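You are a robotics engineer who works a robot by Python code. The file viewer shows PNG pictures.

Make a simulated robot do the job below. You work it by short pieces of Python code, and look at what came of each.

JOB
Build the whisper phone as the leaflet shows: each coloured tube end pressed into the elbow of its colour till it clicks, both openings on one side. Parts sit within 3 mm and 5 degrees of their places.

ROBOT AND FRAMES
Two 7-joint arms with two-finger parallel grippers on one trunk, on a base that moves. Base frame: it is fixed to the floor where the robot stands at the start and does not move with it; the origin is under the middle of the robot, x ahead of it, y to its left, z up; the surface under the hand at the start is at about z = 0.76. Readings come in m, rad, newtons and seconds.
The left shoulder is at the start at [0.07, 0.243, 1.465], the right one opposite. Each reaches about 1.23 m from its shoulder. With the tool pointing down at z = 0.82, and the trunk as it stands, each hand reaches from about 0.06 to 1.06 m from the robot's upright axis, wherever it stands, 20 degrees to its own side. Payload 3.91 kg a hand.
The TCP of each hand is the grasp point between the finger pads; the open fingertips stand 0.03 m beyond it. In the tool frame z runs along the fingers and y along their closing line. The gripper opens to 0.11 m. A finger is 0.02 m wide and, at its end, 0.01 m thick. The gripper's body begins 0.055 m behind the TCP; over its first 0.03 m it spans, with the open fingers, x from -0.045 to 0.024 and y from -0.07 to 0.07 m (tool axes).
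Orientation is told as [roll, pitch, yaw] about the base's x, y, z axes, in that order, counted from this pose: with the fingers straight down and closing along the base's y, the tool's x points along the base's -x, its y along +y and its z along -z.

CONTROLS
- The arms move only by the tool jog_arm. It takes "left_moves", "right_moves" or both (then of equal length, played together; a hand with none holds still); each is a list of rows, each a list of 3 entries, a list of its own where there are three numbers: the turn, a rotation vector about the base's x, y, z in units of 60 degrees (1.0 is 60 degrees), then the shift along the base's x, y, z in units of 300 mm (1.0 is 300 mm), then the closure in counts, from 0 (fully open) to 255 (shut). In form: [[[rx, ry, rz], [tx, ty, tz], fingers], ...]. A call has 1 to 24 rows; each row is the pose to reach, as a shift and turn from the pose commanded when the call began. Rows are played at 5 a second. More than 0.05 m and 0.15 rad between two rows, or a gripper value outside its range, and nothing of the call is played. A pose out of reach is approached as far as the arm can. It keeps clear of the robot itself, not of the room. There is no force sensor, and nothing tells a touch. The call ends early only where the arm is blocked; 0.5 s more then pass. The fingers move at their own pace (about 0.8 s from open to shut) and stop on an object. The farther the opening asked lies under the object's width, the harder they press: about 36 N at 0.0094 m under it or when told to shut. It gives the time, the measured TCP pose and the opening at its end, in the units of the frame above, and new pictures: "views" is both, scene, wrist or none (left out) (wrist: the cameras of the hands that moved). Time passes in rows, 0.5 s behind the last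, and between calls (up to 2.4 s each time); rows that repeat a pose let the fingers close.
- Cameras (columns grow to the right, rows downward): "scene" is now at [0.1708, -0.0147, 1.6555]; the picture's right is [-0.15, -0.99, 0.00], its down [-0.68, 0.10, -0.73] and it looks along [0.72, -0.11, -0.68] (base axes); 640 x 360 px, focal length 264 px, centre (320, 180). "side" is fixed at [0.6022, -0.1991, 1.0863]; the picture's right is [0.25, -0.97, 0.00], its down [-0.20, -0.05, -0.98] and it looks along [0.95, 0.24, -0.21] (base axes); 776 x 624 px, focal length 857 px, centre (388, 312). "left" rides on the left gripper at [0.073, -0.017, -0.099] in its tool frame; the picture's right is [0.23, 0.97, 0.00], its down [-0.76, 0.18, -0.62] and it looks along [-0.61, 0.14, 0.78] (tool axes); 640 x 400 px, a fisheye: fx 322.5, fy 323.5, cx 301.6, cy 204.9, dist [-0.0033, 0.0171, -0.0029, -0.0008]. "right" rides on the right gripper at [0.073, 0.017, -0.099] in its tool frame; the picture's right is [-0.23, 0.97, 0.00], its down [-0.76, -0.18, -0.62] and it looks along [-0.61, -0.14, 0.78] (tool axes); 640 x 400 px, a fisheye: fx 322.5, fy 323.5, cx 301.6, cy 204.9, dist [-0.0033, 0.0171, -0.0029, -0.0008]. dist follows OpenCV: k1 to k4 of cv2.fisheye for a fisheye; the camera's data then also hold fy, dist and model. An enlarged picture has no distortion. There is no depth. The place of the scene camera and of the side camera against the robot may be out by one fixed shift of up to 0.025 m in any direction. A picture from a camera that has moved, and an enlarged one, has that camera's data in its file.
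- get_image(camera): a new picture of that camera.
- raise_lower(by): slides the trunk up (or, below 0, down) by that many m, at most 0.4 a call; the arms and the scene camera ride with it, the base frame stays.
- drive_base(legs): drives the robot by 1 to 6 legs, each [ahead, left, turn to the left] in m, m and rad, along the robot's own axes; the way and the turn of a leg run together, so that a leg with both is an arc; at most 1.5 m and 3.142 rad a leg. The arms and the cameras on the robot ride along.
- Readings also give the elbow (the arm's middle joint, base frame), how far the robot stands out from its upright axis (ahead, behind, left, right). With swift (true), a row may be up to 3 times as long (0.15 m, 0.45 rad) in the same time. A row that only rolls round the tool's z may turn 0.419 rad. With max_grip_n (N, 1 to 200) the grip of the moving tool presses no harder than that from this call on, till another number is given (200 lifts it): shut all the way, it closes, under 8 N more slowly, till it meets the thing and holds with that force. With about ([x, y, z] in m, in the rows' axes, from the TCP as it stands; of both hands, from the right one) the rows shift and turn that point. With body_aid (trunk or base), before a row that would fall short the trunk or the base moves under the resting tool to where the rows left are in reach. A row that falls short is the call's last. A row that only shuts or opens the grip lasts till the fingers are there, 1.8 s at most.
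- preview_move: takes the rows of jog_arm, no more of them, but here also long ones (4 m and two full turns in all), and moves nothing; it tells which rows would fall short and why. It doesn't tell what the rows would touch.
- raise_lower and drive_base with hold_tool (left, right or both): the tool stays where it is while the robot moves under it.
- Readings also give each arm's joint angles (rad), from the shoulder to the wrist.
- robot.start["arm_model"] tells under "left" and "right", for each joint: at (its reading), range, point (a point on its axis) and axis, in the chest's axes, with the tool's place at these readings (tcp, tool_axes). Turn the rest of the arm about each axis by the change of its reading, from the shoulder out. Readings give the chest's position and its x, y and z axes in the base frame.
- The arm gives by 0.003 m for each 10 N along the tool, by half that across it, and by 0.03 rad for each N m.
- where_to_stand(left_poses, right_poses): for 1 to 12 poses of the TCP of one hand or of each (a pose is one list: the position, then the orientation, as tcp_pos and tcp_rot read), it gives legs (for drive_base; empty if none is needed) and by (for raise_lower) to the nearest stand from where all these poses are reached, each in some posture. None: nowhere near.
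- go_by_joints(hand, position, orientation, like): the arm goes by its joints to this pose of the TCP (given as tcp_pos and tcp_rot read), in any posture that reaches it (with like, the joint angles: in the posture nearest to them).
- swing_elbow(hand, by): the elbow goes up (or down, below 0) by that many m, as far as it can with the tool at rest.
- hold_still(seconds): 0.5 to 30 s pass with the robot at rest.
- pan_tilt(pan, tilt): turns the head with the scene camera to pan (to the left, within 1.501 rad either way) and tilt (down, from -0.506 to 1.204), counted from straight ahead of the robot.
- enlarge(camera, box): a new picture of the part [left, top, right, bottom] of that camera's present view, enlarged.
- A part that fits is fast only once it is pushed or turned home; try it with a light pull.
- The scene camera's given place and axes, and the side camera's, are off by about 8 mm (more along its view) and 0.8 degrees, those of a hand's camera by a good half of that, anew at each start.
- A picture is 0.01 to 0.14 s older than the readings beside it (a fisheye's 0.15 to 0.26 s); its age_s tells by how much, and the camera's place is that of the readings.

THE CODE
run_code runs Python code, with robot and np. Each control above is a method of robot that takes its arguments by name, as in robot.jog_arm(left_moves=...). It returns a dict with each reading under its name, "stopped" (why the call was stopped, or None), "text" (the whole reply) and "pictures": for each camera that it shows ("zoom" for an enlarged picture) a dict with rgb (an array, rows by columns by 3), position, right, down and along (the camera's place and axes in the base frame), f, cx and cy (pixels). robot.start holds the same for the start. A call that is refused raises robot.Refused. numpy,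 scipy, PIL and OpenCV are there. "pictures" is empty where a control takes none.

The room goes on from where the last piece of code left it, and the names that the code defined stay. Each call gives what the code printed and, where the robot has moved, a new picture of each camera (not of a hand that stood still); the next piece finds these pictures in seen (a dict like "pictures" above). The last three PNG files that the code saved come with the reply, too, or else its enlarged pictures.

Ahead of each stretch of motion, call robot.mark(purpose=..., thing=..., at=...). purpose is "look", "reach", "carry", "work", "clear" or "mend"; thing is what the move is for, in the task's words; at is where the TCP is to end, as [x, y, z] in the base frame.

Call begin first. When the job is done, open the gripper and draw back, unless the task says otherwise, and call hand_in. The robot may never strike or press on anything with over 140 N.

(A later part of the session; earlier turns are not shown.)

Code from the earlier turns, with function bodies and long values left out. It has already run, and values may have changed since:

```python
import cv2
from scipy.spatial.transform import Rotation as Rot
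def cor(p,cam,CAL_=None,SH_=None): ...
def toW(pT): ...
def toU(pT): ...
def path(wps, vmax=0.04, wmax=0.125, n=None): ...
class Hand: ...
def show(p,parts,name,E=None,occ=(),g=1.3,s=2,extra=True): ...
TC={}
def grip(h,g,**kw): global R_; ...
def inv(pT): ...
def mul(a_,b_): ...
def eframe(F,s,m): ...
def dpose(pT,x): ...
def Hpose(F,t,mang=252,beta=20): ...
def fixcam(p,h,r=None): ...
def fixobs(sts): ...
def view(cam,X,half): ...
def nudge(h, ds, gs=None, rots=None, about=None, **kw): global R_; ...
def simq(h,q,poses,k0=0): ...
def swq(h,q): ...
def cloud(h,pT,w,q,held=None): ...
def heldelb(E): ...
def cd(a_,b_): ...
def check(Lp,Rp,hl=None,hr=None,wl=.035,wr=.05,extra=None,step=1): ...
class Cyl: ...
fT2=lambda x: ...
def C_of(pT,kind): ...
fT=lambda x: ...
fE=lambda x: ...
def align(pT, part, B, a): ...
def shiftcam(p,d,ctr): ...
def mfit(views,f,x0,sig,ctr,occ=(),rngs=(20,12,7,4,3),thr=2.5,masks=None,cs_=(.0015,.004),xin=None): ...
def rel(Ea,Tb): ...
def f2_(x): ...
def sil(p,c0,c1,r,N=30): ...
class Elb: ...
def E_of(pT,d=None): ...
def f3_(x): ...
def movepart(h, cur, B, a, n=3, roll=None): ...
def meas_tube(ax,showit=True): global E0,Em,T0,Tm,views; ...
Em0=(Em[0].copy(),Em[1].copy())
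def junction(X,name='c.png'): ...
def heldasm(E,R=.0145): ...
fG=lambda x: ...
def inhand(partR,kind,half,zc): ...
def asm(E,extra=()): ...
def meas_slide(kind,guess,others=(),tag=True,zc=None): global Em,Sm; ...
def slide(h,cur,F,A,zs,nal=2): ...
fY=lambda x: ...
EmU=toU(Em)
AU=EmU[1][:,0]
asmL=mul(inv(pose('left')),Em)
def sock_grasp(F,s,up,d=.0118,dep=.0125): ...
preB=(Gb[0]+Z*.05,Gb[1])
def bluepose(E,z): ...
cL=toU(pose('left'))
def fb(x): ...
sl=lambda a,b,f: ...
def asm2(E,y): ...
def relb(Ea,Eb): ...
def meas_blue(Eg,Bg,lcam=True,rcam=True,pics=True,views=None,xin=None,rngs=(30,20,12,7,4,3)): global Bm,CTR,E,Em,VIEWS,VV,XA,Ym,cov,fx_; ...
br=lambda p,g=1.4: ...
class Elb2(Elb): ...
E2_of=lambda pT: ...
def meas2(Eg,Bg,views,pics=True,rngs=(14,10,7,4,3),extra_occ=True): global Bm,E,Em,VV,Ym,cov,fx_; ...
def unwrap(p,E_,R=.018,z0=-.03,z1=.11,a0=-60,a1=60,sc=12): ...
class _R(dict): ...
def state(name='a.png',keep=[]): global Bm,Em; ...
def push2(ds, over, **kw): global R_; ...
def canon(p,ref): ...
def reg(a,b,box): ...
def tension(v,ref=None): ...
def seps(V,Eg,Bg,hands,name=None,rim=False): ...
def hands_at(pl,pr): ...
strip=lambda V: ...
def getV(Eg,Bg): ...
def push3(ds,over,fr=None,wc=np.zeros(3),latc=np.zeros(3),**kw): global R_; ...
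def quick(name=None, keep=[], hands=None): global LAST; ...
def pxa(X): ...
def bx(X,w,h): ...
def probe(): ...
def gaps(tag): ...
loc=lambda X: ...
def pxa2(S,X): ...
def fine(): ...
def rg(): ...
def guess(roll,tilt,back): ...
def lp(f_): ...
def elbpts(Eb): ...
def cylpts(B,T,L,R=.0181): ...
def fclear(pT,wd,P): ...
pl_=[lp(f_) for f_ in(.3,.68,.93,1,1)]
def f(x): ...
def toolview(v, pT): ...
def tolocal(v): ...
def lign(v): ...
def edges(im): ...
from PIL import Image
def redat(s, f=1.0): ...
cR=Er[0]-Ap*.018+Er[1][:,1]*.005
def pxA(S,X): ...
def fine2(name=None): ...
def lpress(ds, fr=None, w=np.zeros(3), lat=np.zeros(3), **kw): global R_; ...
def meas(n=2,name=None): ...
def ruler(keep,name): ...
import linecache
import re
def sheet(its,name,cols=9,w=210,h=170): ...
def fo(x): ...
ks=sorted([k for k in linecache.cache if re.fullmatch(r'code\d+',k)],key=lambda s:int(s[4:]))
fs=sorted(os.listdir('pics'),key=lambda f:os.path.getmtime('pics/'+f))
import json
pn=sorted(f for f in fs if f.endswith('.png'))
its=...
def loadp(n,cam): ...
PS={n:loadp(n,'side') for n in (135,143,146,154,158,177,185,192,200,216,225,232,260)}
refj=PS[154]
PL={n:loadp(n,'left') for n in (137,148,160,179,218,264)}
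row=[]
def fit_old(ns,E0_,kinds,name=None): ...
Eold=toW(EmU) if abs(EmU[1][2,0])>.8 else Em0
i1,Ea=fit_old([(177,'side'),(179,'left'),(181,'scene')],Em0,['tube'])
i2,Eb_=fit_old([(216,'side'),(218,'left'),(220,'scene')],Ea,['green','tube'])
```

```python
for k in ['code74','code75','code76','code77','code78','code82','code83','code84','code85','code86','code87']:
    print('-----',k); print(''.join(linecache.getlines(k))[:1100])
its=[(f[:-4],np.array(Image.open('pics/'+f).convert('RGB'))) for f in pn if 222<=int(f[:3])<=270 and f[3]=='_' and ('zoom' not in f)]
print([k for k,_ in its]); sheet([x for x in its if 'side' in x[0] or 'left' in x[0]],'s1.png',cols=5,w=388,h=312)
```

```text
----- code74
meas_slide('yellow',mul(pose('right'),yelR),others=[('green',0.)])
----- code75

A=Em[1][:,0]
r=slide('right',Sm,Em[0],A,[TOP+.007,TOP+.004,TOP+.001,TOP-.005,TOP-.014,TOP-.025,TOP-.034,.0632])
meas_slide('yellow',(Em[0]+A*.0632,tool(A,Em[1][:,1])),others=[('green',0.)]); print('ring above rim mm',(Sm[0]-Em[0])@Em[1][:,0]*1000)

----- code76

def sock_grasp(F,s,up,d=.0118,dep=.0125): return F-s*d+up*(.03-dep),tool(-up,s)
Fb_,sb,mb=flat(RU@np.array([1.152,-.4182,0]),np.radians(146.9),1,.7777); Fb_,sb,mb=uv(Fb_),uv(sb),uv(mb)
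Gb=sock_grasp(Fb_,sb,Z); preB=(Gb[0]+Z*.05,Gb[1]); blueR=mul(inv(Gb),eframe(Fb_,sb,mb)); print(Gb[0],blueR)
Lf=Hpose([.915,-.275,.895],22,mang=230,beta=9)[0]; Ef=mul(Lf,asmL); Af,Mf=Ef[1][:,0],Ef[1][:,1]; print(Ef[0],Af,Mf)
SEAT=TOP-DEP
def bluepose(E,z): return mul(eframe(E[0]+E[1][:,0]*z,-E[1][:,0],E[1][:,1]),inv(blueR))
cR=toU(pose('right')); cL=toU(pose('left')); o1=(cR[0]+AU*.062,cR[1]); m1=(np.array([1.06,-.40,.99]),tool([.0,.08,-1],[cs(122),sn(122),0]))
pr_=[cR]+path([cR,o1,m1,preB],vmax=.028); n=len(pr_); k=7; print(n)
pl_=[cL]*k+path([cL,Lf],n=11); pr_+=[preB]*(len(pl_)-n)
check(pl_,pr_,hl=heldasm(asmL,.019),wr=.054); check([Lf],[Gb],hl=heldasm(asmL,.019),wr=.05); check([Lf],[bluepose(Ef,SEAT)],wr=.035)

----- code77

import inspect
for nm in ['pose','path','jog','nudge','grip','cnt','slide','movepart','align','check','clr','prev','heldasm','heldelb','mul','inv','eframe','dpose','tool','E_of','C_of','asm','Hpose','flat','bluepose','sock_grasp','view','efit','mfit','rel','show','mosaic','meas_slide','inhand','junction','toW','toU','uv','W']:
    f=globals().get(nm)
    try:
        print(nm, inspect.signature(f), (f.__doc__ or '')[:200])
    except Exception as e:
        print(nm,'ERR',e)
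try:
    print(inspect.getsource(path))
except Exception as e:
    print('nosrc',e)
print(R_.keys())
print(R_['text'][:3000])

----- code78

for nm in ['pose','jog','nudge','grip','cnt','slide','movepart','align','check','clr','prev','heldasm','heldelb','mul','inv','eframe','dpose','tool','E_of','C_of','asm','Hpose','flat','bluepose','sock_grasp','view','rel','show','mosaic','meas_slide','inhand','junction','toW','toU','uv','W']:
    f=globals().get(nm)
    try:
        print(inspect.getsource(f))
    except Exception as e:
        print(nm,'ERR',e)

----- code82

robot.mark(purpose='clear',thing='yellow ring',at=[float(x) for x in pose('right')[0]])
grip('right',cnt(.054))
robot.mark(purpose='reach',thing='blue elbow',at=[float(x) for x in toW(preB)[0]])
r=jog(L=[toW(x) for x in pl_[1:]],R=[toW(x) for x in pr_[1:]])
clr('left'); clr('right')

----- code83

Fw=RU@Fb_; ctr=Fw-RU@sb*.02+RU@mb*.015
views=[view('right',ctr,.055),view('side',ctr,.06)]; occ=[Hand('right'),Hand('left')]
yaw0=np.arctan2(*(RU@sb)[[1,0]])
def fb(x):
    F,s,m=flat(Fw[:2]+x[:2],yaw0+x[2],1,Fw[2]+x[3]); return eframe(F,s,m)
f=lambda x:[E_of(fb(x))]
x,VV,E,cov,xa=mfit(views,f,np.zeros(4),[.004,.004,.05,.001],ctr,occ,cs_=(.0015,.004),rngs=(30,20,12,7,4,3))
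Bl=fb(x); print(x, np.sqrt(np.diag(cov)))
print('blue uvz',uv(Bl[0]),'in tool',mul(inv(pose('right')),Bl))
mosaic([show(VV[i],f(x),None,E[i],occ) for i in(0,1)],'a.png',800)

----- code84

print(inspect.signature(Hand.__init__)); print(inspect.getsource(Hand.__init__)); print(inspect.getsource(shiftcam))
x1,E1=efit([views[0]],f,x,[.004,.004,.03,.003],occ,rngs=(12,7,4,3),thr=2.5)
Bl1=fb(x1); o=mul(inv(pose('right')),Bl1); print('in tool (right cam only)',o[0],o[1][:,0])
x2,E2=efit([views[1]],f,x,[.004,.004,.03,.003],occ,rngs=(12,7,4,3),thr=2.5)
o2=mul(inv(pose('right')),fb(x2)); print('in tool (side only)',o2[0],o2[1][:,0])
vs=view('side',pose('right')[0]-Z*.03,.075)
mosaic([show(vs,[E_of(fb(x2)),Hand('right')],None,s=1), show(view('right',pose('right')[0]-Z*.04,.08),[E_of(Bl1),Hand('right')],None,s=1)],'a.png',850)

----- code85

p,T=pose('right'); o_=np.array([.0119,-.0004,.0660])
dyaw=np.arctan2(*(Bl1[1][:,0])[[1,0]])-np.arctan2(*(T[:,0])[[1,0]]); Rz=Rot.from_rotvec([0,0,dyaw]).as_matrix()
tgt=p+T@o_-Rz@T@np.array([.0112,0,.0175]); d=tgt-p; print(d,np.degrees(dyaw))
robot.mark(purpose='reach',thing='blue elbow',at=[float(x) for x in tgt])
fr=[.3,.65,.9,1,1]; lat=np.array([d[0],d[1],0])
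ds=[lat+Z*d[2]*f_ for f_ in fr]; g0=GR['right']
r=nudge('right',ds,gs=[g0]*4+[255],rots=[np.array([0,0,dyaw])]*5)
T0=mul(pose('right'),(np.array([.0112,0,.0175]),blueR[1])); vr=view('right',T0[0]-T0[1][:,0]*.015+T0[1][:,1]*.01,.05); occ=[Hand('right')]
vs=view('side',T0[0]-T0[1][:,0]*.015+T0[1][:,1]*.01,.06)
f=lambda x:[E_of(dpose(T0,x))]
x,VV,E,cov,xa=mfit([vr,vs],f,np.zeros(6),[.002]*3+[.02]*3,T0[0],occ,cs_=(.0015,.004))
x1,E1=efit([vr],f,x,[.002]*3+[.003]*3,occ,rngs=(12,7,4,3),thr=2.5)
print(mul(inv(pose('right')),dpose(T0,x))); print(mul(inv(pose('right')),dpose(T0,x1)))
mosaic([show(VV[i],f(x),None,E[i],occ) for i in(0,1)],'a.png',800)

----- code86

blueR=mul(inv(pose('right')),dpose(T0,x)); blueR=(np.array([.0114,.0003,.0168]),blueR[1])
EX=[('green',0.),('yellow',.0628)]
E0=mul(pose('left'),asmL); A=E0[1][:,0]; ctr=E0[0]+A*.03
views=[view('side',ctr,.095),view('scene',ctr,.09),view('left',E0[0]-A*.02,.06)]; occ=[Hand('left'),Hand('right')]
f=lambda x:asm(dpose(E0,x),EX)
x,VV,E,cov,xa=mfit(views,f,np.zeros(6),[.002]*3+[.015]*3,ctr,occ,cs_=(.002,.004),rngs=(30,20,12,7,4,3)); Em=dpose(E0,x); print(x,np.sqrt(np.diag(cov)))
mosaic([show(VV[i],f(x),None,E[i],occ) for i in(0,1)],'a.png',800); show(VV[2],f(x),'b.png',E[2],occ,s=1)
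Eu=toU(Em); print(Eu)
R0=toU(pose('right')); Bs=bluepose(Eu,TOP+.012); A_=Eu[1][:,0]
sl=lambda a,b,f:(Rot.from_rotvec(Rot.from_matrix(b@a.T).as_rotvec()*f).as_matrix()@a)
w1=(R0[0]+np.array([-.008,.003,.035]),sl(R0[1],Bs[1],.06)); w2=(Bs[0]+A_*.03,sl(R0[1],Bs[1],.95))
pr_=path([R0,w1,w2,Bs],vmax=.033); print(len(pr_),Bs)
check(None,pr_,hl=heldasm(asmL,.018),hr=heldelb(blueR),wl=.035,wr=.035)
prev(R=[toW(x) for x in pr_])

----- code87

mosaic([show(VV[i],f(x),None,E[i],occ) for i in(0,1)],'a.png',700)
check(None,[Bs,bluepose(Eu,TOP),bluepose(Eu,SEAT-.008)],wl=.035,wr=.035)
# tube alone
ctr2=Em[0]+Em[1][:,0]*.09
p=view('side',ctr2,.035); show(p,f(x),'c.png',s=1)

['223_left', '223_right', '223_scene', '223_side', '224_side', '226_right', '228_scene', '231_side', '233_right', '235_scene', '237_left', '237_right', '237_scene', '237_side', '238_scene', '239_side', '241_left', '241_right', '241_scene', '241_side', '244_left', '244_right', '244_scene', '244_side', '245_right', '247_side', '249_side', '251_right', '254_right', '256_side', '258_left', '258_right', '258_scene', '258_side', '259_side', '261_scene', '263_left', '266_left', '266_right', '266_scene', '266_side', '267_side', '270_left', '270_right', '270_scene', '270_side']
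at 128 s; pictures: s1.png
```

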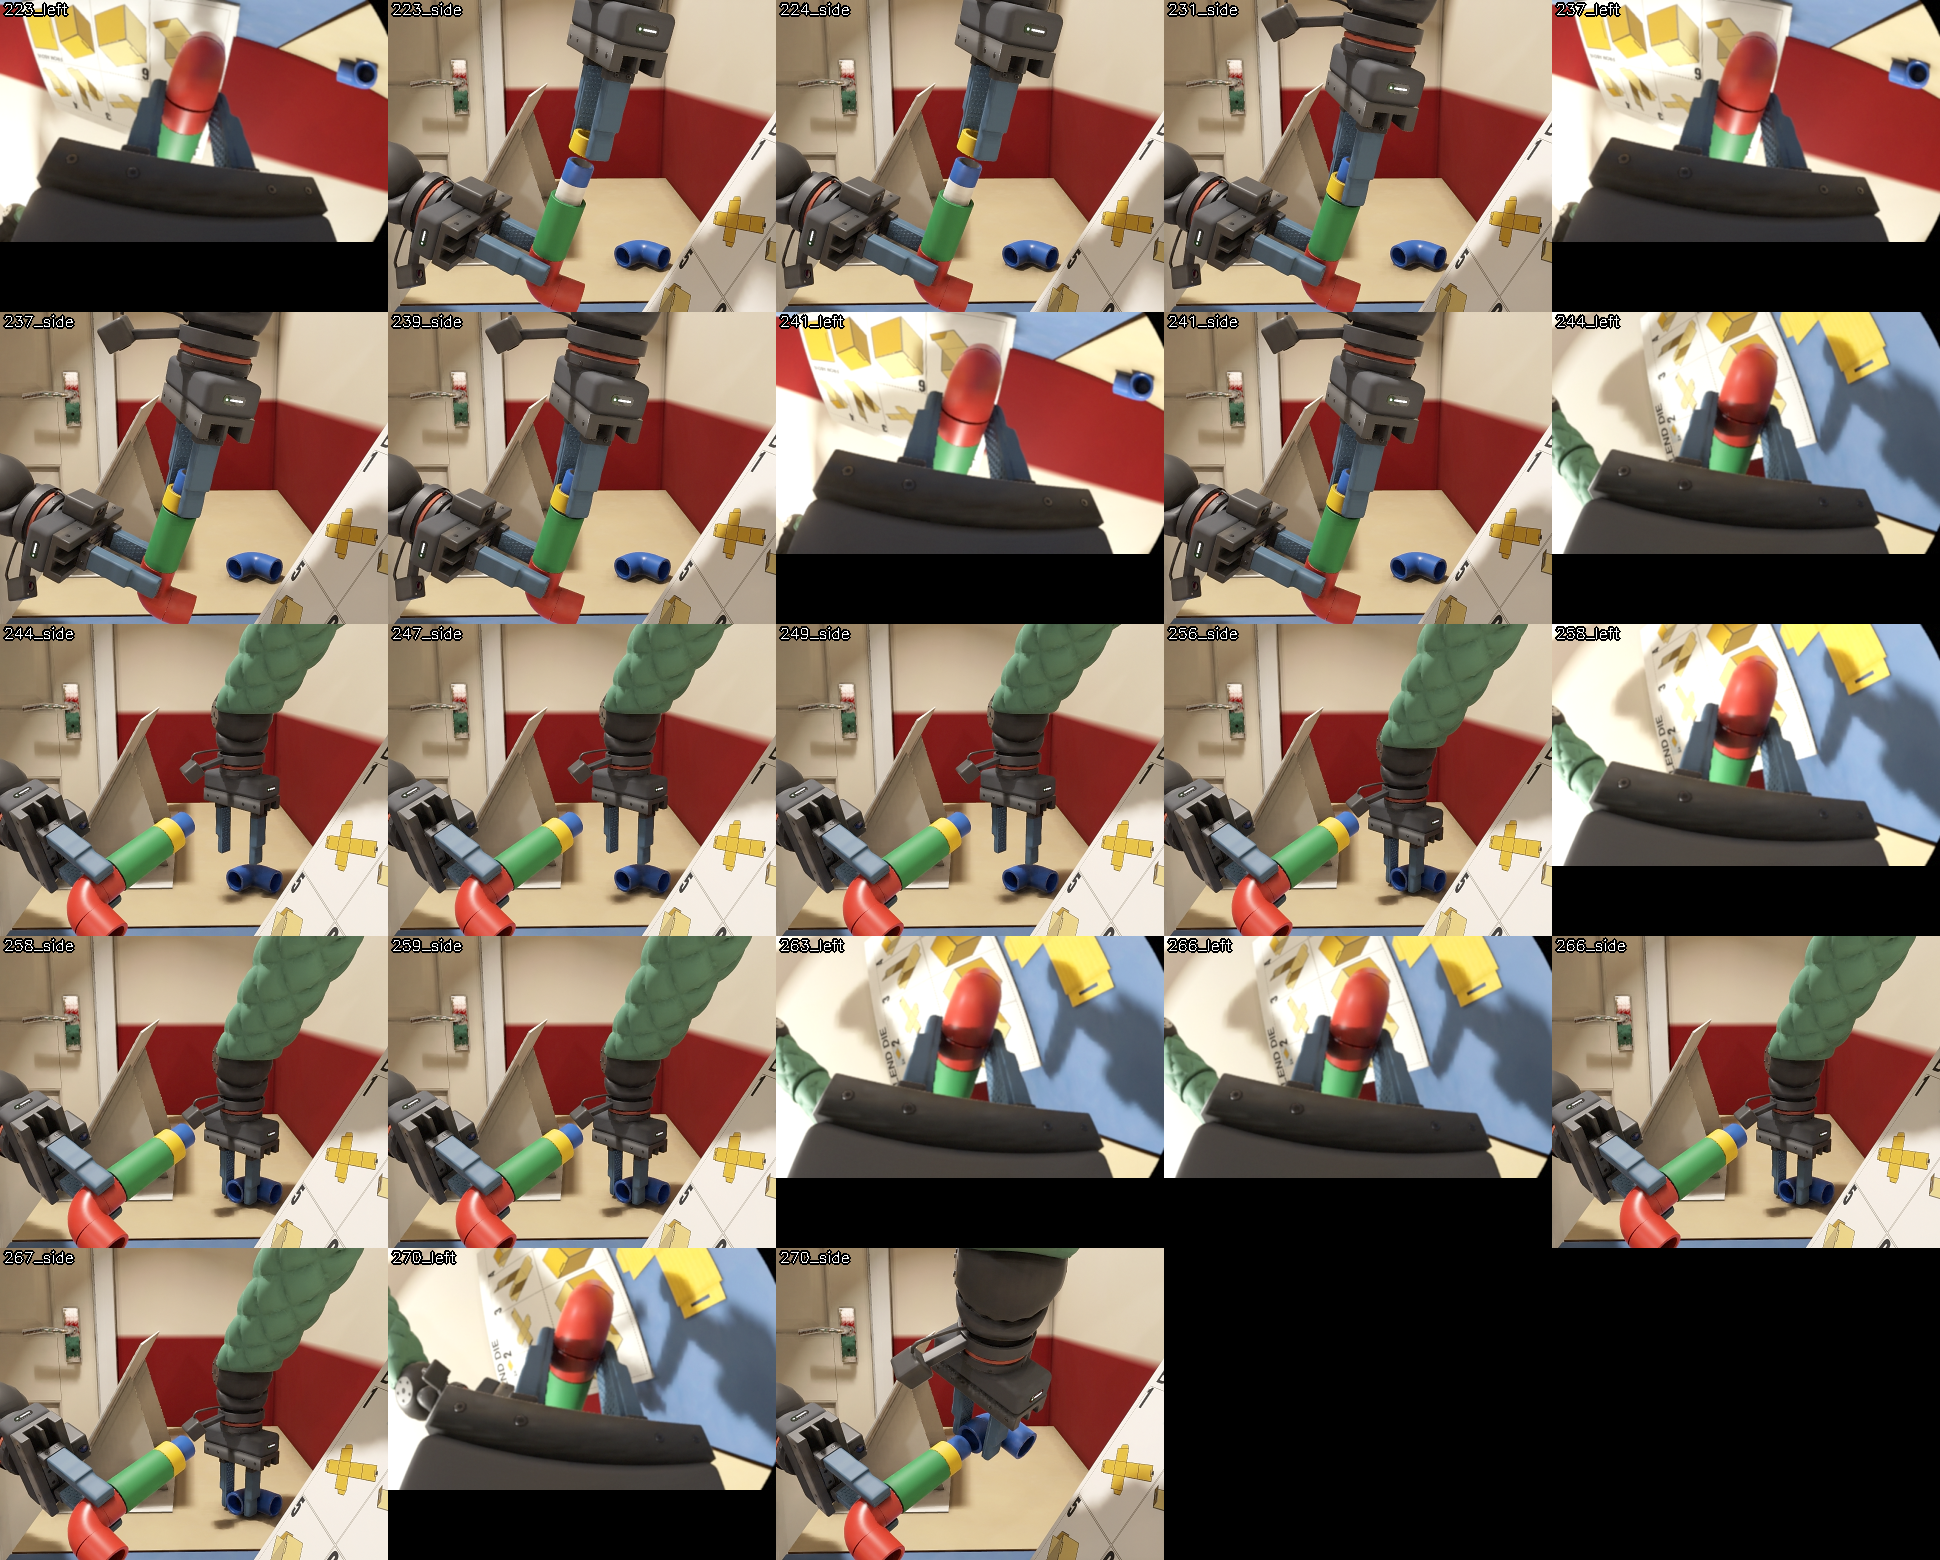

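```python
lefts=[f for f in pn if f.endswith('_left.png') and 100<=int(f[:3])<=345]
def sil(f):
    im_=np.array(Image.open('pics/'+f).convert('RGB')).astype(np.float32); r_,g_,b_c=im_[...,0],im_[...,1],im_[...,2]
    # seam (dark line) row at a few columns, and the green's edges low in the picture
    out=[]
    for x_ in(295,305,315,325):
        col=cv2.GaussianBlur(r_,(0,0),.8)[160:200,x_]; d2=col[:-4]+col[4:]-2*col[2:-2]; j=d2[1:-1].argmax()+1; out.append(162+j+.5*(d2[j-1]-d2[j+1])/(d2[j-1]-2*d2[j]+d2[j+1]))
    gr=g_-(r_+b_c)/2; ge=[]
    for y_ in(228,250):
        row_=gr[y_,240:360]; t=row_.max()/2
        if t<12: ge+=[np.nan]*2; continue
        idx=np.where(row_>t)[0]; a0,a1=idx[0],idx[-1]
        ge+=[240+a0-(row_[a0]-t)/(row_[a0]-row_[a0-1]),240+a1+(row_[a1]-t)/(row_[a1]-row_[min(a1+1,119)]+1e-6)]
    return np.round(out,1),np.round(ge,1)
for f in lefts: print(f,*sil(f))
row=[]
for n in('223','241','244','258','270'):
    im_=np.array(Image.open(f'pics/{n}_left.png').convert('RGB'))[35:275,250:385]; im_=cv2.resize(im_,None,fx=2.9,fy=2.9,interpolation=cv2.INTER_CUBIC); cv2.putText(im_,n,(5,25),0,.8,(0,0,0),2); row.append(im_)
im_=np.hstack(row)
for y_ in range(0,im_.shape[0],58): cv2.line(im_,(0,y_),(im_.shape[1],y_),(0,255,255),1)
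Image.fromarray(im_).save('a.png')
```

```text
105_left.png [176.3 180.3 183.1 184.4] [nan nan nan nan]
110_left.png [176.4 180.3 183.1 184.4] [nan nan nan nan]
113_left.png [176.4 180.3 183.1 184.5] [nan nan nan nan]
116_left.png [176.4 180.3 183.1 184.5] [nan nan nan nan]
123_left.png [176.4 180.3 183.1 184.5] [nan nan nan nan]
126_left.png [176.4 180.3 183.  184.5] [nan nan nan nan]
133_left.png [176.4 180.3 183.1 184.5] [nan nan nan nan]
136_left.png [176.4 180.3 183.1 184.5] [nan nan nan nan]
147_left.png [175.9 180.1 182.4 183.9] [nan nan nan nan]
155_left.png [176.  180.1 182.5 183.9] [nan nan nan nan]
159_left.png [176.  180.1 182.4 183.8] [nan nan nan nan]
165_left.png [176.  180.1 182.5 183.8] [nan nan nan nan]
167_left.png [176.  180.1 182.5 183.8] [nan nan nan nan]
175_left.png [175.9 180.1 182.4 183.9] [nan nan nan nan]
178_left.png [176.  180.1 182.5 183.9] [nan nan nan nan]
183_left.png [176.  180.1 182.6 183.9] [nan nan nan nan]
197_left.png [176.  180.  182.3 183.7] [nan nan nan nan]
205_left.png [176.  180.  182.3 183.6] [262.2 328.9 259.2 320.9]
211_left.png [176.  180.  182.3 183.6] [262.2 329.4 259.3 321. ]
217_left.png [176.  180.  182.3 183.6] [262.4 329.5 259.5 320.9]
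221_left.png [176.  180.  182.3 183.6] [262.3 329.5 259.6 320.9]
223_left.png [176.  180.  182.3 183.7] [262.2 328.9 259.4 320.7]
237_left.png [176.  180.  182.3 183.6] [262.2 329.7 259.4 321.5]
241_left.png [175.9 180.  182.3 183.6] [262.2 329.7 259.3 321.5]
244_left.png [174.7 178.8 181.3 182.7] [261.8 313.6 259.1 308.7]
258_left.png [174.7 178.9 181.3 182.7] [261.7 314.4 259.  309.4]
263_left.png [174.7 178.9 181.4 182.7] [261.7 314.4 259.  308.9]
266_left.png [174.6 178.9 181.3 182.7] [261.8 314.  259.  309.2]
270_left.png [174.7 178.9 181.3 182.7] [261.8 314.4 259.  309.2]
279_left.png [174.6 179.  181.3 182.7] [261.8 314.6 259.  309.2]
289_left.png [174.6 178.9 181.3 182.8] [261.8 314.5 259.  309.3]
298_left.png [174.6 178.9 181.3 182.7] [261.7 314.4 259.  308.8]
309_left.png [174.7 178.9 181.4 182.8] [261.8 314.2 259.  308.9]
311_left.png [174.6 179.  181.4 182.8] [261.8 314.2 259.1 309.1]
321_left.png [177.  180.5 183.  184.4] [261.7 314.9 258.9 309.2]
323_left.png [177.  180.6 183.  184.3] [261.8 315.  258.9 309.9]
339_left.png [177.  180.5 182.9 184.3] [261.8 315.  259.1 309.8]
345_left.png [177.1 180.6 182.9 184.3] [261.8 314.9 259.  309.9]
at 128 s; pictures: a.png
```

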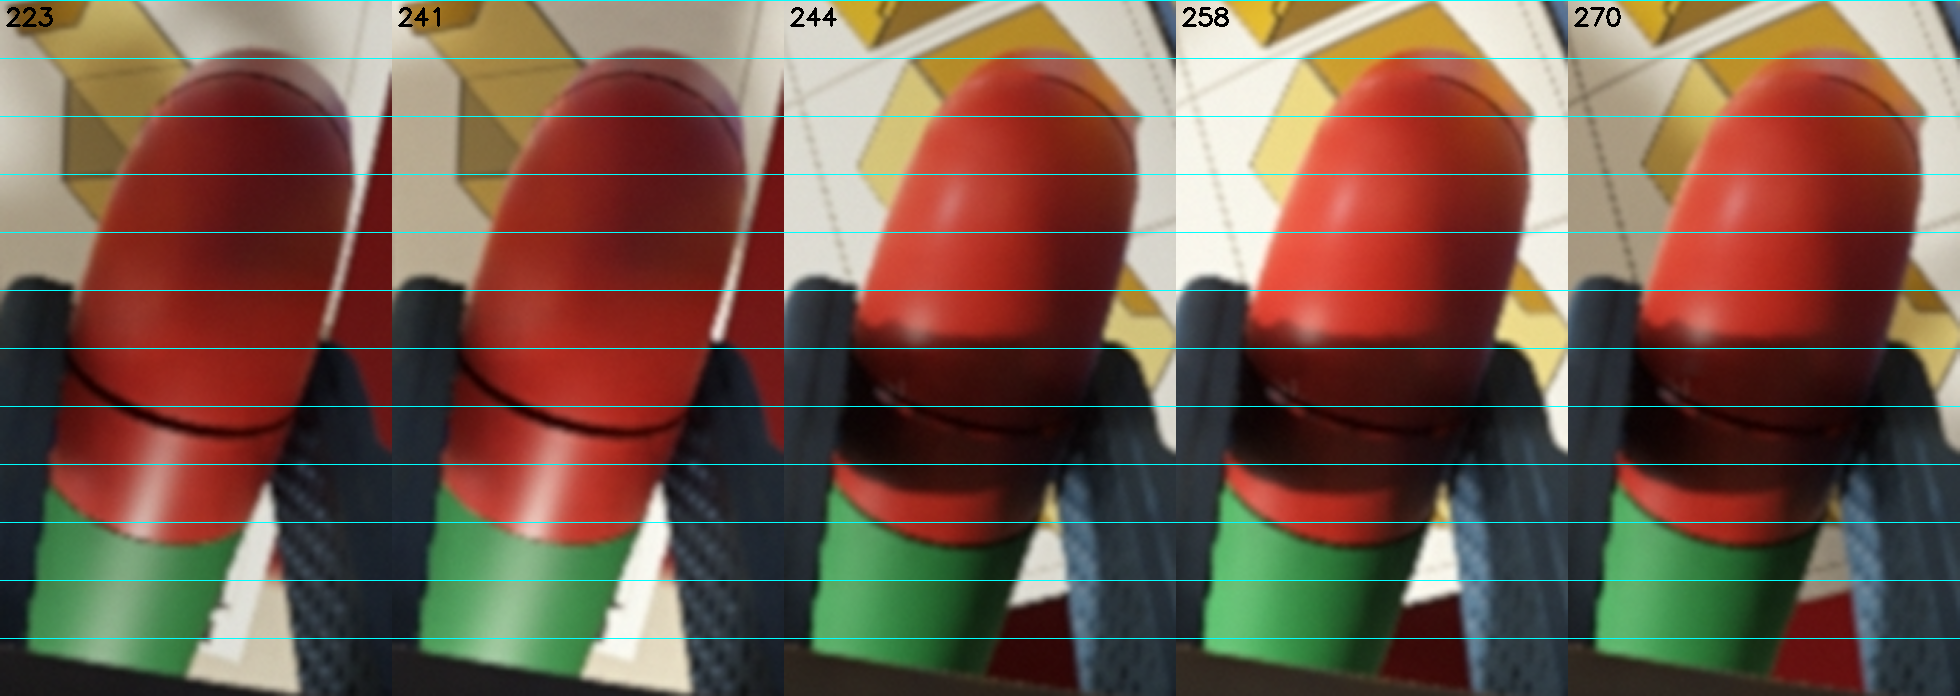

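```python
sides=[f for f in pn if f.endswith('_side.png') and 120<=int(f[:3])<=242]
ld=lambda f:np.array(Image.open('pics/'+f).convert('RGB'))
ref_=ld('176_side.png') if '176_side.png' in sides else ld(sides[8])
for f in sides:
    im_=ld(f); print(f,'finger',[float(x) for x in reg(ref_,im_,(230,500,325,570))],'mouth',[float(x) for x in reg(ref_,im_,(330,560,400,618))],'body',[float(x) for x in reg(ref_,im_,(90,430,190,530))])
i4,E4=fit_old([(232,'side'),(236,'scene')],Ea,['green','yellow','tube'])
i5,E5=fit_old([(200,'side'),(204,'scene')],Ea,['green','tube'])
Image.fromarray(np.hstack([i4,i5])).save('a.png')
```

```text
123_side.png finger [-0.85, -0.88, 0.88] mouth [-0.92, 0.13, 0.99] body [-0.25, -0.32, 0.95]
124_side.png finger [-0.85, -0.87, 0.88] mouth [-0.92, 0.13, 0.99] body [-0.25, -0.32, 0.95]
133_side.png finger [-2.06, 0.97, 0.98] mouth [-2.95, 0.78, 0.95] body [-1.87, 0.14, 0.98]
134_side.png finger [-2.06, 0.96, 0.98] mouth [-2.95, 0.78, 0.95] body [-1.87, 0.14, 0.98]
142_side.png finger [-2.06, 0.96, 0.98] mouth [-2.95, 0.79, 0.95] body [-1.87, 0.14, 0.98]
145_side.png finger [-2.85, 3.75, 0.98] mouth [-3.2, 0.71, 0.88] body [0.14, 0.2, 0.88]
153_side.png finger [-2.85, 3.75, 0.98] mouth [-3.2, 0.71, 0.88] body [0.13, 0.2, 0.88]
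155_side.png finger [-2.85, 3.75, 0.98] mouth [-3.2, 0.7, 0.88] body [0.12, 0.2, 0.88]
157_side.png finger [-0.16, -3.76, 0.99] mouth [-0.54, -0.12, 0.91] body [0.43, -3.92, 0.88]
165_side.png finger [-0.16, -3.76, 0.99] mouth [-0.54, -0.12, 0.91] body [0.43, -3.92, 0.88]
167_side.png finger [0.0, -0.01, 1.0] mouth [-0.03, -0.02, 1.0] body [-0.08, -0.02, 0.99]
170_side.png finger [0.0, -0.01, 1.0] mouth [-0.03, -0.02, 1.0] body [-0.08, -0.03, 0.99]
175_side.png finger [-0.06, 0.05, 1.0] mouth [0.01, 0.01, 1.0] body [-0.02, 0.01, 1.0]
176_side.png finger [-0.0, 0.01, 1.0] mouth [0.02, -0.0, 1.0] body [0.0, -0.0, 1.0]
183_side.png finger [0.71, 0.21, 0.99] mouth [0.75, 0.01, 0.99] body [1.03, 0.03, 0.99]
184_side.png finger [0.71, 0.21, 0.99] mouth [0.75, 0.01, 0.99] body [1.03, 0.03, 0.99]
191_side.png finger [0.06, 0.04, 1.0] mouth [0.32, 0.02, 0.99] body [0.11, 0.06, 0.98]
197_side.png finger [0.06, 0.04, 1.0] mouth [0.32, 0.02, 0.98] body [0.11, 0.06, 0.98]
199_side.png finger [-1.22, 0.1, 0.92] mouth [-0.9, -0.05, 0.99] body [-1.23, 0.0, 0.99]
205_side.png finger [-1.22, 0.1, 0.93] mouth [-0.9, -0.05, 0.99] body [-1.23, 0.0, 0.99]
209_side.png finger [-0.23, 0.11, 0.93] mouth [0.03, -0.07, 1.0] body [-0.17, -0.01, 0.99]
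211_side.png finger [-0.23, 0.11, 0.93] mouth [0.03, -0.07, 1.0] body [-0.17, -0.01, 0.99]
215_side.png finger [0.03, -0.02, 0.92] mouth [0.2, -0.07, 0.99] body [0.07, 0.0, 1.0]
221_side.png finger [-0.0, 0.02, 0.92] mouth [0.19, -0.04, 0.99] body [0.06, 0.02, 0.99]
223_side.png finger [0.89, 0.07, 0.94] mouth [0.96, -0.06, 0.99] body [1.12, 0.01, 0.99]
224_side.png finger [0.89, 0.08, 0.94] mouth [0.96, -0.06, 0.99] body [1.13, 0.01, 0.99]
231_side.png finger [-0.41, 0.34, 0.93] mouth [0.1, -0.02, 0.99] body [-0.26, 0.05, 0.98]
237_side.png finger [-0.42, 0.35, 0.93] mouth [0.1, -0.02, 0.99] body [-0.26, 0.05, 0.98]
239_side.png finger [-0.42, 0.35, 0.93] mouth [0.1, -0.02, 0.99] body [-0.25, 0.05, 0.98]
241_side.png finger [-0.42, 0.34, 0.93] mouth [0.1, -0.02, 0.99] body [-0.25, 0.05, 0.98]
Traceback (most recent call last):
  File "code52", line 12, in mfit
    parts=f(x[:nx]); E=[edgepts(p,parts,list(parts)+list(occ),rng,thr,m_) for p,m_ in zip(VV(x),masks)]
                        ~~~~~~~^^^^^^^^^^^^^^^^^^^^^^^^^^^^^^^^^^^^^^^^^^
  File "code32", line 42, in edgepts
    for c in part.curves(p):
             ~~~~~~~~~~~^^^
  File "code95", line 4, in curves
    c=Elb.curves(s,p); return c[:-2]+c[-1:]
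  File "code53", line 18, in curves
    return sil(p,s.F-s.s*.001,S1+s.s*.001,R,24)+sil(p,M1+s.m*.001,Mo-s.m*.001,R,24)+[cen+Rt*(ca*w+sa*e),cen+Rt*(ca*w-sa*e),circ(s.F-s.s*.0003,s.s,R-.0002),circ(Mo-s.m*.0003,s.m,R-.0002)]
           ~~~^^^^^^^^^^^^^^^^^^^^^^^^^^^^^^^^^
TypeError: sil() takes 1 positional argument but 5 were given
at 128 s; pictures: none, as the robot has not moved
```

```python
def restore(name):
    for k in reversed(ks[:131]):
        s_=''.join(linecache.getlines(k)); m_=re.search(r'(?m)^def '+name+r'\(',s_)
        if m_:
            e_=re.search(r'\n(?=\S)',s_[m_.start():]+'\nX'); exec(s_[m_.start():m_.start()+e_.start()],globals()); print('restored',name,'from',k); return
restore('sil')
# any other helper that I have overwritten by a plain value?
names=set()
for k in ks[:131]: names|=set(re.findall(r'(?m)^def (\w+)\(',''.join(linecache.getlines(k))))
print([n for n in names if not callable(globals().get(n))])
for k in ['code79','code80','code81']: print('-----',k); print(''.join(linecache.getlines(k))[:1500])
print(cR[0],cL[0],AU,preB[0],len(pl_))
```

```text
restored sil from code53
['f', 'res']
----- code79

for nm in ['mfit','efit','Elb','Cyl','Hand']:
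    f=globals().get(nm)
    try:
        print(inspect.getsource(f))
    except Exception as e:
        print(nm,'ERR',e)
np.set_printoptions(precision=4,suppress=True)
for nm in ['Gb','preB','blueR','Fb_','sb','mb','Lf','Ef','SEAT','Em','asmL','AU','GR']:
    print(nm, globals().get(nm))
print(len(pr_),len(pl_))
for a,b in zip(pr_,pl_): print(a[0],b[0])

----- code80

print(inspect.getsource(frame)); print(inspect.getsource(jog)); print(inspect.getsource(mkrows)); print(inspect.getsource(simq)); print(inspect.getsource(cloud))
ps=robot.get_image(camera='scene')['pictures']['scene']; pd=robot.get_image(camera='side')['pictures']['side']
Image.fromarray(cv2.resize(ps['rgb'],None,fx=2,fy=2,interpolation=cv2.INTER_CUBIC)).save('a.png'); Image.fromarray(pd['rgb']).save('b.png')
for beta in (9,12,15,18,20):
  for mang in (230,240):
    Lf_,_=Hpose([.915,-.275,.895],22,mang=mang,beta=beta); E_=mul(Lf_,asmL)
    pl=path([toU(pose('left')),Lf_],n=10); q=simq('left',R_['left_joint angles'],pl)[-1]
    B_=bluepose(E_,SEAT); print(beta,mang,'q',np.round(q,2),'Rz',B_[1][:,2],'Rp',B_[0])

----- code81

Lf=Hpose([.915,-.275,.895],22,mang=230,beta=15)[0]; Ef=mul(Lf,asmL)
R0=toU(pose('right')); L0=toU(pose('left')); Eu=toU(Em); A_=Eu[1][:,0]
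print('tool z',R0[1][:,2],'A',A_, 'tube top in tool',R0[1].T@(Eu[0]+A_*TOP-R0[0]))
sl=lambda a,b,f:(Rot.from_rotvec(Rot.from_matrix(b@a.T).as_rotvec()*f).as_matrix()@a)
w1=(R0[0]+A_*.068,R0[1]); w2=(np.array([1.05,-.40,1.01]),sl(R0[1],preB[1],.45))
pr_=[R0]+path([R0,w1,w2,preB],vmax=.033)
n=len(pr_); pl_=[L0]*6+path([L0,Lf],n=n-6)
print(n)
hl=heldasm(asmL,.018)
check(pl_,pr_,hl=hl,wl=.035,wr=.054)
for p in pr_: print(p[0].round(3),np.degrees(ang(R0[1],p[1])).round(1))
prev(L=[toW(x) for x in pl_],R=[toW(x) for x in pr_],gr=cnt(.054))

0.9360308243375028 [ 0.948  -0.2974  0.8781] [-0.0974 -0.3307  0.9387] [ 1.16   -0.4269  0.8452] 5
at 128 s; pictures: none, as the robot has not moved
```

```python
def tool_from_cam(n,h):
    j=json.load(open(f'pics/{n}_{h}.json')); C=np.c_[j['right'],j['down'],j['along']]; sg=1 if h=='left' else -1
    Cm=np.c_[[.23*sg,.97,0],[-.76,.18*sg,-.62],[-.61,.14*sg,.78]]; T=Rot.from_matrix(C@np.linalg.inv(Cm)).as_matrix()
    return np.array(j['position'])-T@np.array([.073,-.017*sg,-.099]),T
R0_=toU(tool_from_cam('241','right')); L0_=toU(tool_from_cam('241','left')); Lf2=toU(tool_from_cam('244','left')); preB2=toU(tool_from_cam('244','right'))
Eu_=mul(L0_,asmL); Au_=Eu_[1][:,0]
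w1_=(R0_[0]+Au_*.068,R0_[1]); w2_=(np.array([1.05,-.40,1.01]),sl(R0_[1],preB2[1],.45))
prr=[R0_]+path([R0_,w1_,w2_,preB2],vmax=.033); nn=len(prr); pll=[L0_]*6+path([L0_,Lf2],n=nn-6); print(nn)
for i in range(nn-1):
  for f_ in (0,.5):
    Rp_=((1-f_)*prr[i][0]+f_*prr[i+1][0],sl(prr[i][1],prr[i+1][1],f_)); Lp_=((1-f_)*pll[i][0]+f_*pll[i+1][0],sl(pll[i][1],pll[i+1][1],f_)); E_=mul(Lp_,asmL)
    print(i+f_,'tube top in right tool mm',(Rp_[1].T@(E_[0]+E_[1][:,0]*.101-Rp_[0])*1e3).round(0),'tip uvz',(E_[0]+E_[1][:,0]*.101).round(3))
```

```text
15
0 tube top in right tool mm [-6. -2. -3.] tip uvz [ 0.931 -0.354  0.978]
0.5 tube top in right tool mm [-6. -1.  6.] tip uvz [ 0.931 -0.354  0.978]
1 tube top in right tool mm [-6. -1. 14.] tip uvz [ 0.931 -0.354  0.978]
1.5 tube top in right tool mm [-5. -1. 30.] tip uvz [ 0.931 -0.354  0.978]
2 tube top in right tool mm [-4. -1. 46.] tip uvz [ 0.931 -0.354  0.978]
2.5 tube top in right tool mm [ 4. -4. 55.] tip uvz [ 0.931 -0.354  0.978]
3 tube top in right tool mm [12. -6. 64.] tip uvz [ 0.931 -0.354  0.978]
3.5 tube top in right tool mm [ 23. -17.  60.] tip uvz [ 0.931 -0.354  0.978]
4 tube top in right tool mm [ 34. -28.  56.] tip uvz [ 0.931 -0.354  0.978]
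4.5 tube top in right tool mm [ 44. -39.  52.] tip uvz [ 0.931 -0.354  0.978]
5 tube top in right tool mm [ 55. -50.  48.] tip uvz [ 0.931 -0.354  0.978]
5.5 tube top in right tool mm [ 65. -58.  44.] tip uvz [ 0.933 -0.354  0.978]
6 tube top in right tool mm [ 75. -66.  39.] tip uvz [ 0.936 -0.354  0.978]
6.5 tube top in right tool mm [ 84. -70.  34.] tip uvz [ 0.941 -0.354  0.978]
7 tube top in right tool mm [ 95. -74.  29.] tip uvz [ 0.945 -0.354  0.977]
7.5 tube top in right tool mm [104. -75.  21.] tip uvz [ 0.95  -0.354  0.976]
8 tube top in right tool mm [114. -77.  13.] tip uvz [ 0.954 -0.354  0.974]
8.5 tube top in right tool mm [121. -78.   4.] tip uvz [ 0.958 -0.354  0.972]
9 tube top in right tool mm [130. -79.  -5.] tip uvz [ 0.962 -0.354  0.969]
9.5 tube top in right tool mm [136. -79. -15.] tip uvz [ 0.966 -0.353  0.966]
10 tube top in right tool mm [143. -79. -24.] tip uvz [ 0.969 -0.353  0.962]
10.5 tube top in right tool mm [149. -79. -35.] tip uvz [ 0.972 -0.352  0.958]
11 tube top in right tool mm [155. -79. -44.] tip uvz [ 0.974 -0.351  0.954]
11.5 tube top in right tool mm [161. -78. -55.] tip uvz [ 0.977 -0.35   0.949]
12 tube top in right tool mm [166. -78. -65.] tip uvz [ 0.978 -0.348  0.944]
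12.5 tube top in right tool mm [170. -77. -73.] tip uvz [ 0.979 -0.347  0.94 ]
13 tube top in right tool mm [174. -76. -81.] tip uvz [ 0.98  -0.346  0.935]
13.5 tube top in right tool mm [176. -76. -84.] tip uvz [ 0.981 -0.345  0.933]
at 128 s; pictures: none, as the robot has not moved
```

```python
i4,E4=fit_old([(232,'side'),(236,'scene')],Ea,['green','yellow','tube'])
i5,E5=fit_old([(200,'side'),(204,'scene')],Ea,['green','tube'])
Image.fromarray(np.hstack([i4,i5])).save('a.png')
row=[]
for n in ('224','231','241'):
    im_=ld(f'{n}_side.png')[290:610,270:470]; row.append(cv2.resize(br({'rgb':im_},1.2),None,fx=3.2,fy=3.2,interpolation=cv2.INTER_CUBIC))
Image.fromarray(np.hstack(row)).save('b.png')
for n in ('215','224','231','241'):
    im_=ld(f'{n}_side.png'); print(n,'green mid',[float(x) for x in reg(ld('221_side.png'),im_,(305,440,385,500))],'red',[float(x) for x in reg(ld('221_side.png'),im_,(320,520,400,618))])
```

```text
n [389, 419] med px [0.27, 0.25]
cams [[-0.8, 0.7, -0.6, 0.4, -0.9, -0.3], [0.7, -0.7, 0.8, -0.3, 0.9, 0.2]]
  green base [ 0.    0.68 -0.01] top [62.8   0.63 -0.21] tilt [-0.05 -0.18]
  yellow base [63.86 -0.75  0.06] top [81.05 -0.13  0.14] tilt [2.06 0.26]
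  tube base [-19.99  -0.1   -0.19] top [100.51  -0.21  -0.29] tilt [-0.05 -0.05]
  down [-0.9405  0.3361 -0.0506]
n [345, 238] med px [0.35, 0.54]
cams [[-0.8, 0.6, -0.7, 0.8, -0.5, -0.1], [1.0, -0.6, 0.8, -0.8, 0.5, 0.1]]
  green base [ 0.61 -0.64  0.57] top [63.4  -0.23 -0.6 ] tilt [ 0.37 -1.07]
  tube base [-19.62   0.43  -0.34] top [100.87  -0.35  -1.83] tilt [-0.37 -0.71]
  down [-0.9382  0.3406 -0.0616]
215 green mid [0.01, -0.05, 1.0] red [0.01, -0.03, 1.0]
224 green mid [2.16, -2.73, 0.97] red [0.78, 0.02, 0.99]
231 green mid [2.14, -5.71, 0.97] red [-0.1, 0.05, 1.0]
241 green mid [2.14, -5.71, 0.97] red [-0.1, 0.06, 1.0]
at 128 s; pictures: a.png, b.png
```

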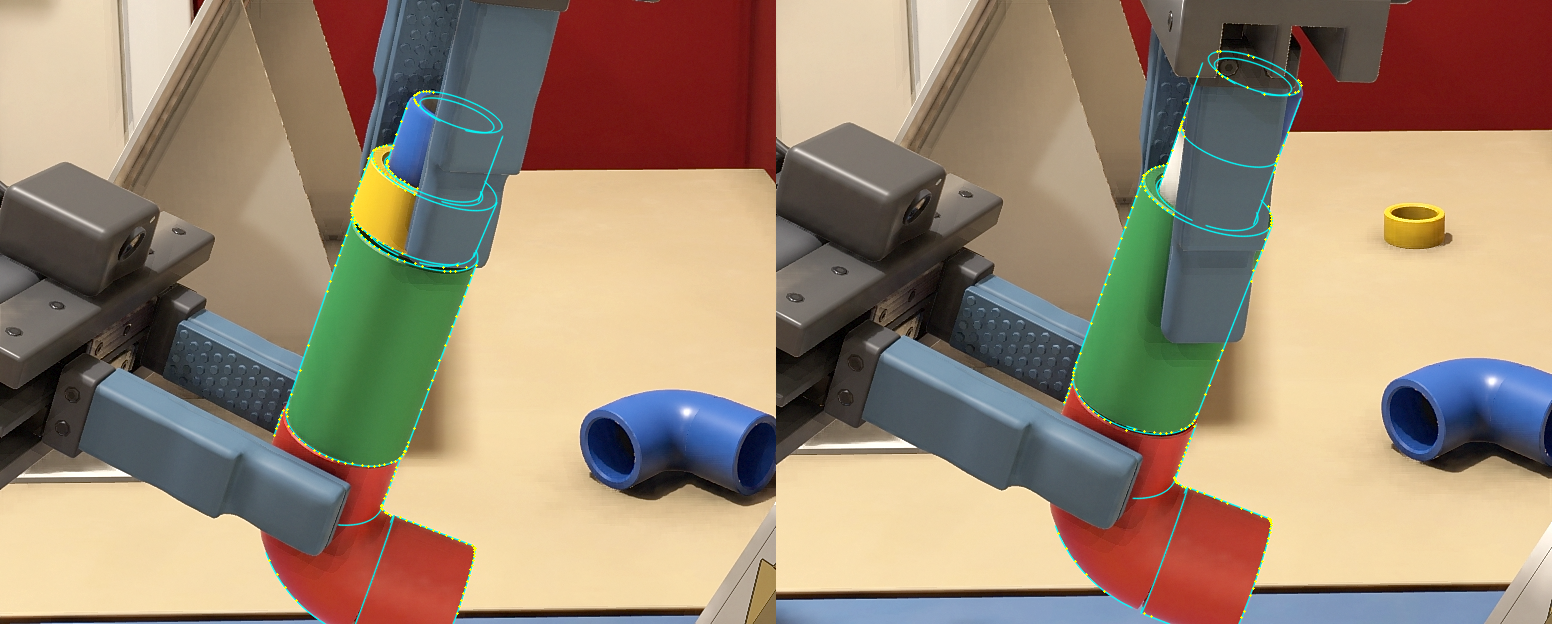

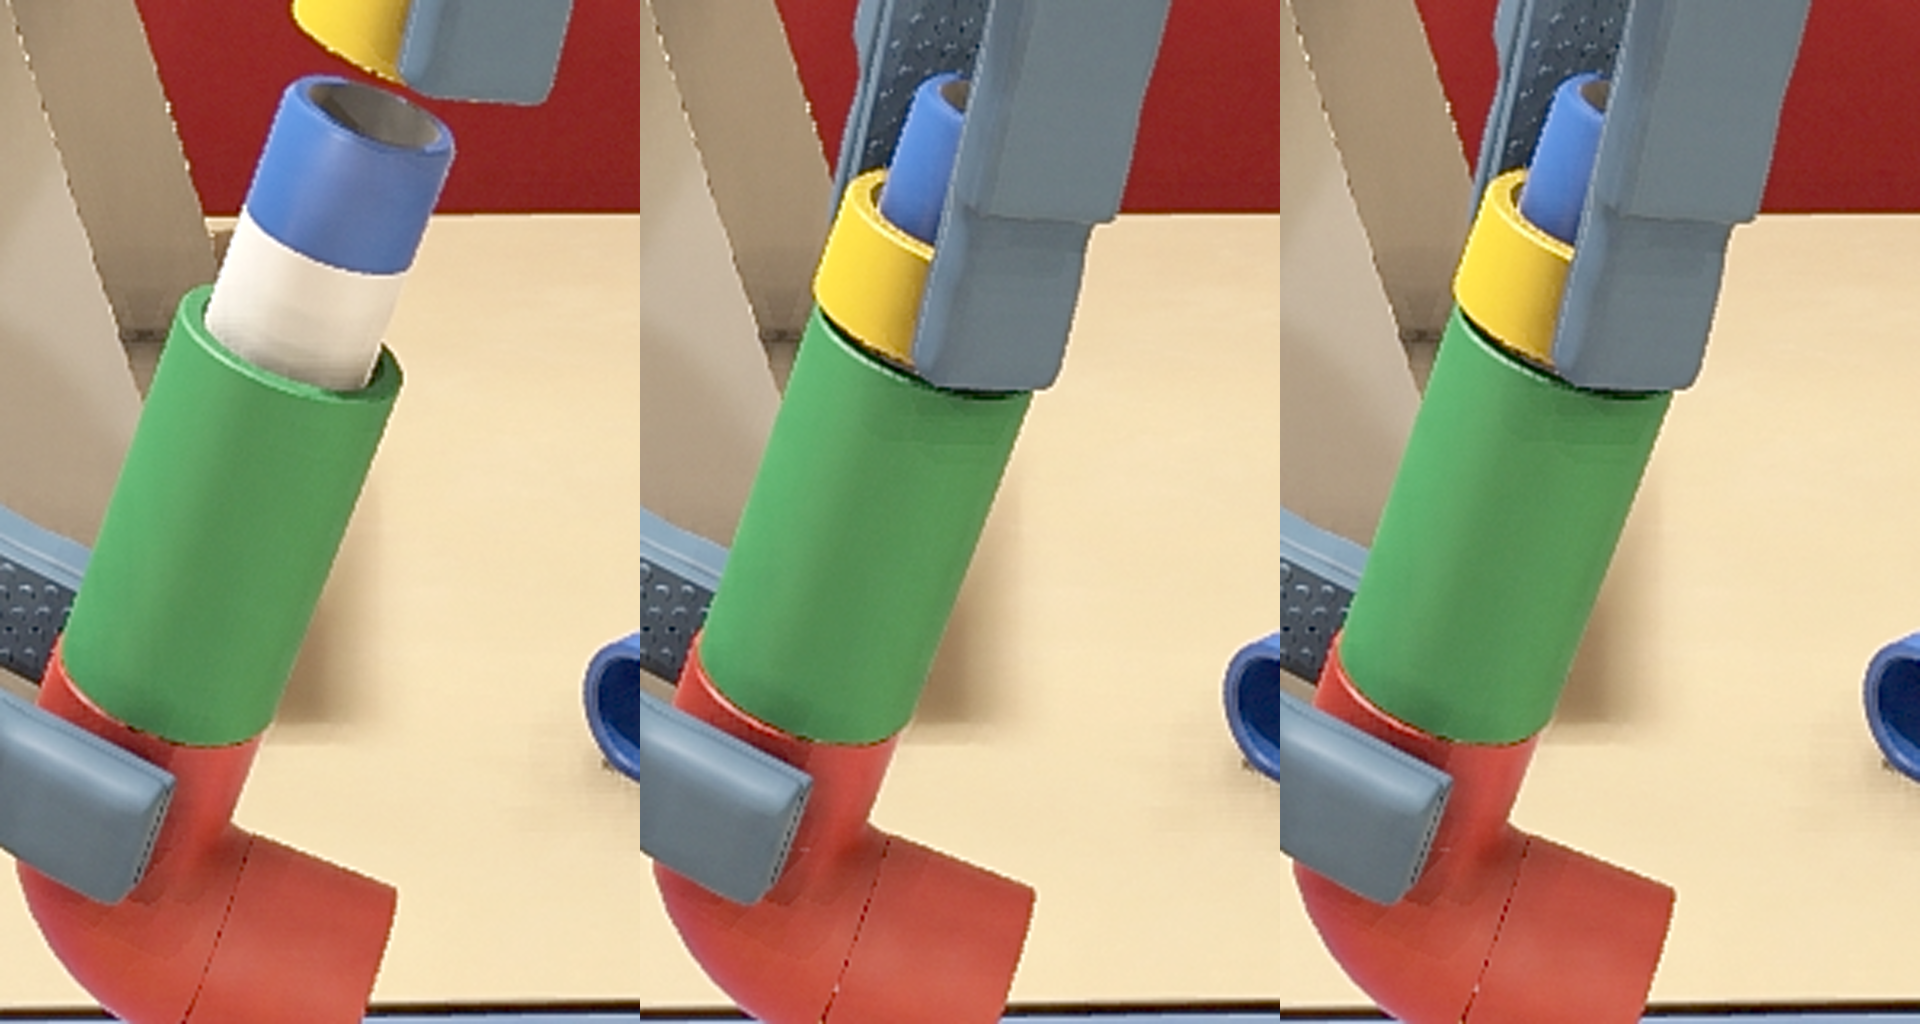

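```python
rights=[f for f in pn if f.endswith('_right.png') and int(f[:3])>=254]
print(len(rights),rights[::6])
row=[]
for f in ['258_right.png','270_right.png',rights[len(rights)//3],rights[2*len(rights)//3],rights[-1]]:
    im_=ld(f)[60:260,225:355]; im_=cv2.resize(br({'rgb':im_},1.6),None,fx=3,fy=3,interpolation=cv2.INTER_CUBIC); cv2.putText(im_,f[:3],(5,25),0,.8,(0,0,0),2); row.append(im_)
im_=np.hstack(row)
for y_ in range(0,im_.shape[0],60): cv2.line(im_,(0,y_),(im_.shape[1],y_),(0,255,255),1)
Image.fromarray(im_).save('a.png')
its=[(f[:-4],ld(f)) for f in pn if 401<=int(f[:3])<=800 and 'zoom' in f and f[3]=='_']
print(len(its)); sheet(its[:168],'s1.png',cols=14,w=140,h=112)
```

```text
66 ['254_right.png', '291_right.png', '337_right.png', '377_right.png', '426_right.png', '478_right.png', '546_right.png', '626_right.png', '727_right.png', '752_right.png', '800_right.png']
173
at 128 s; pictures: a.png, s1.png
```

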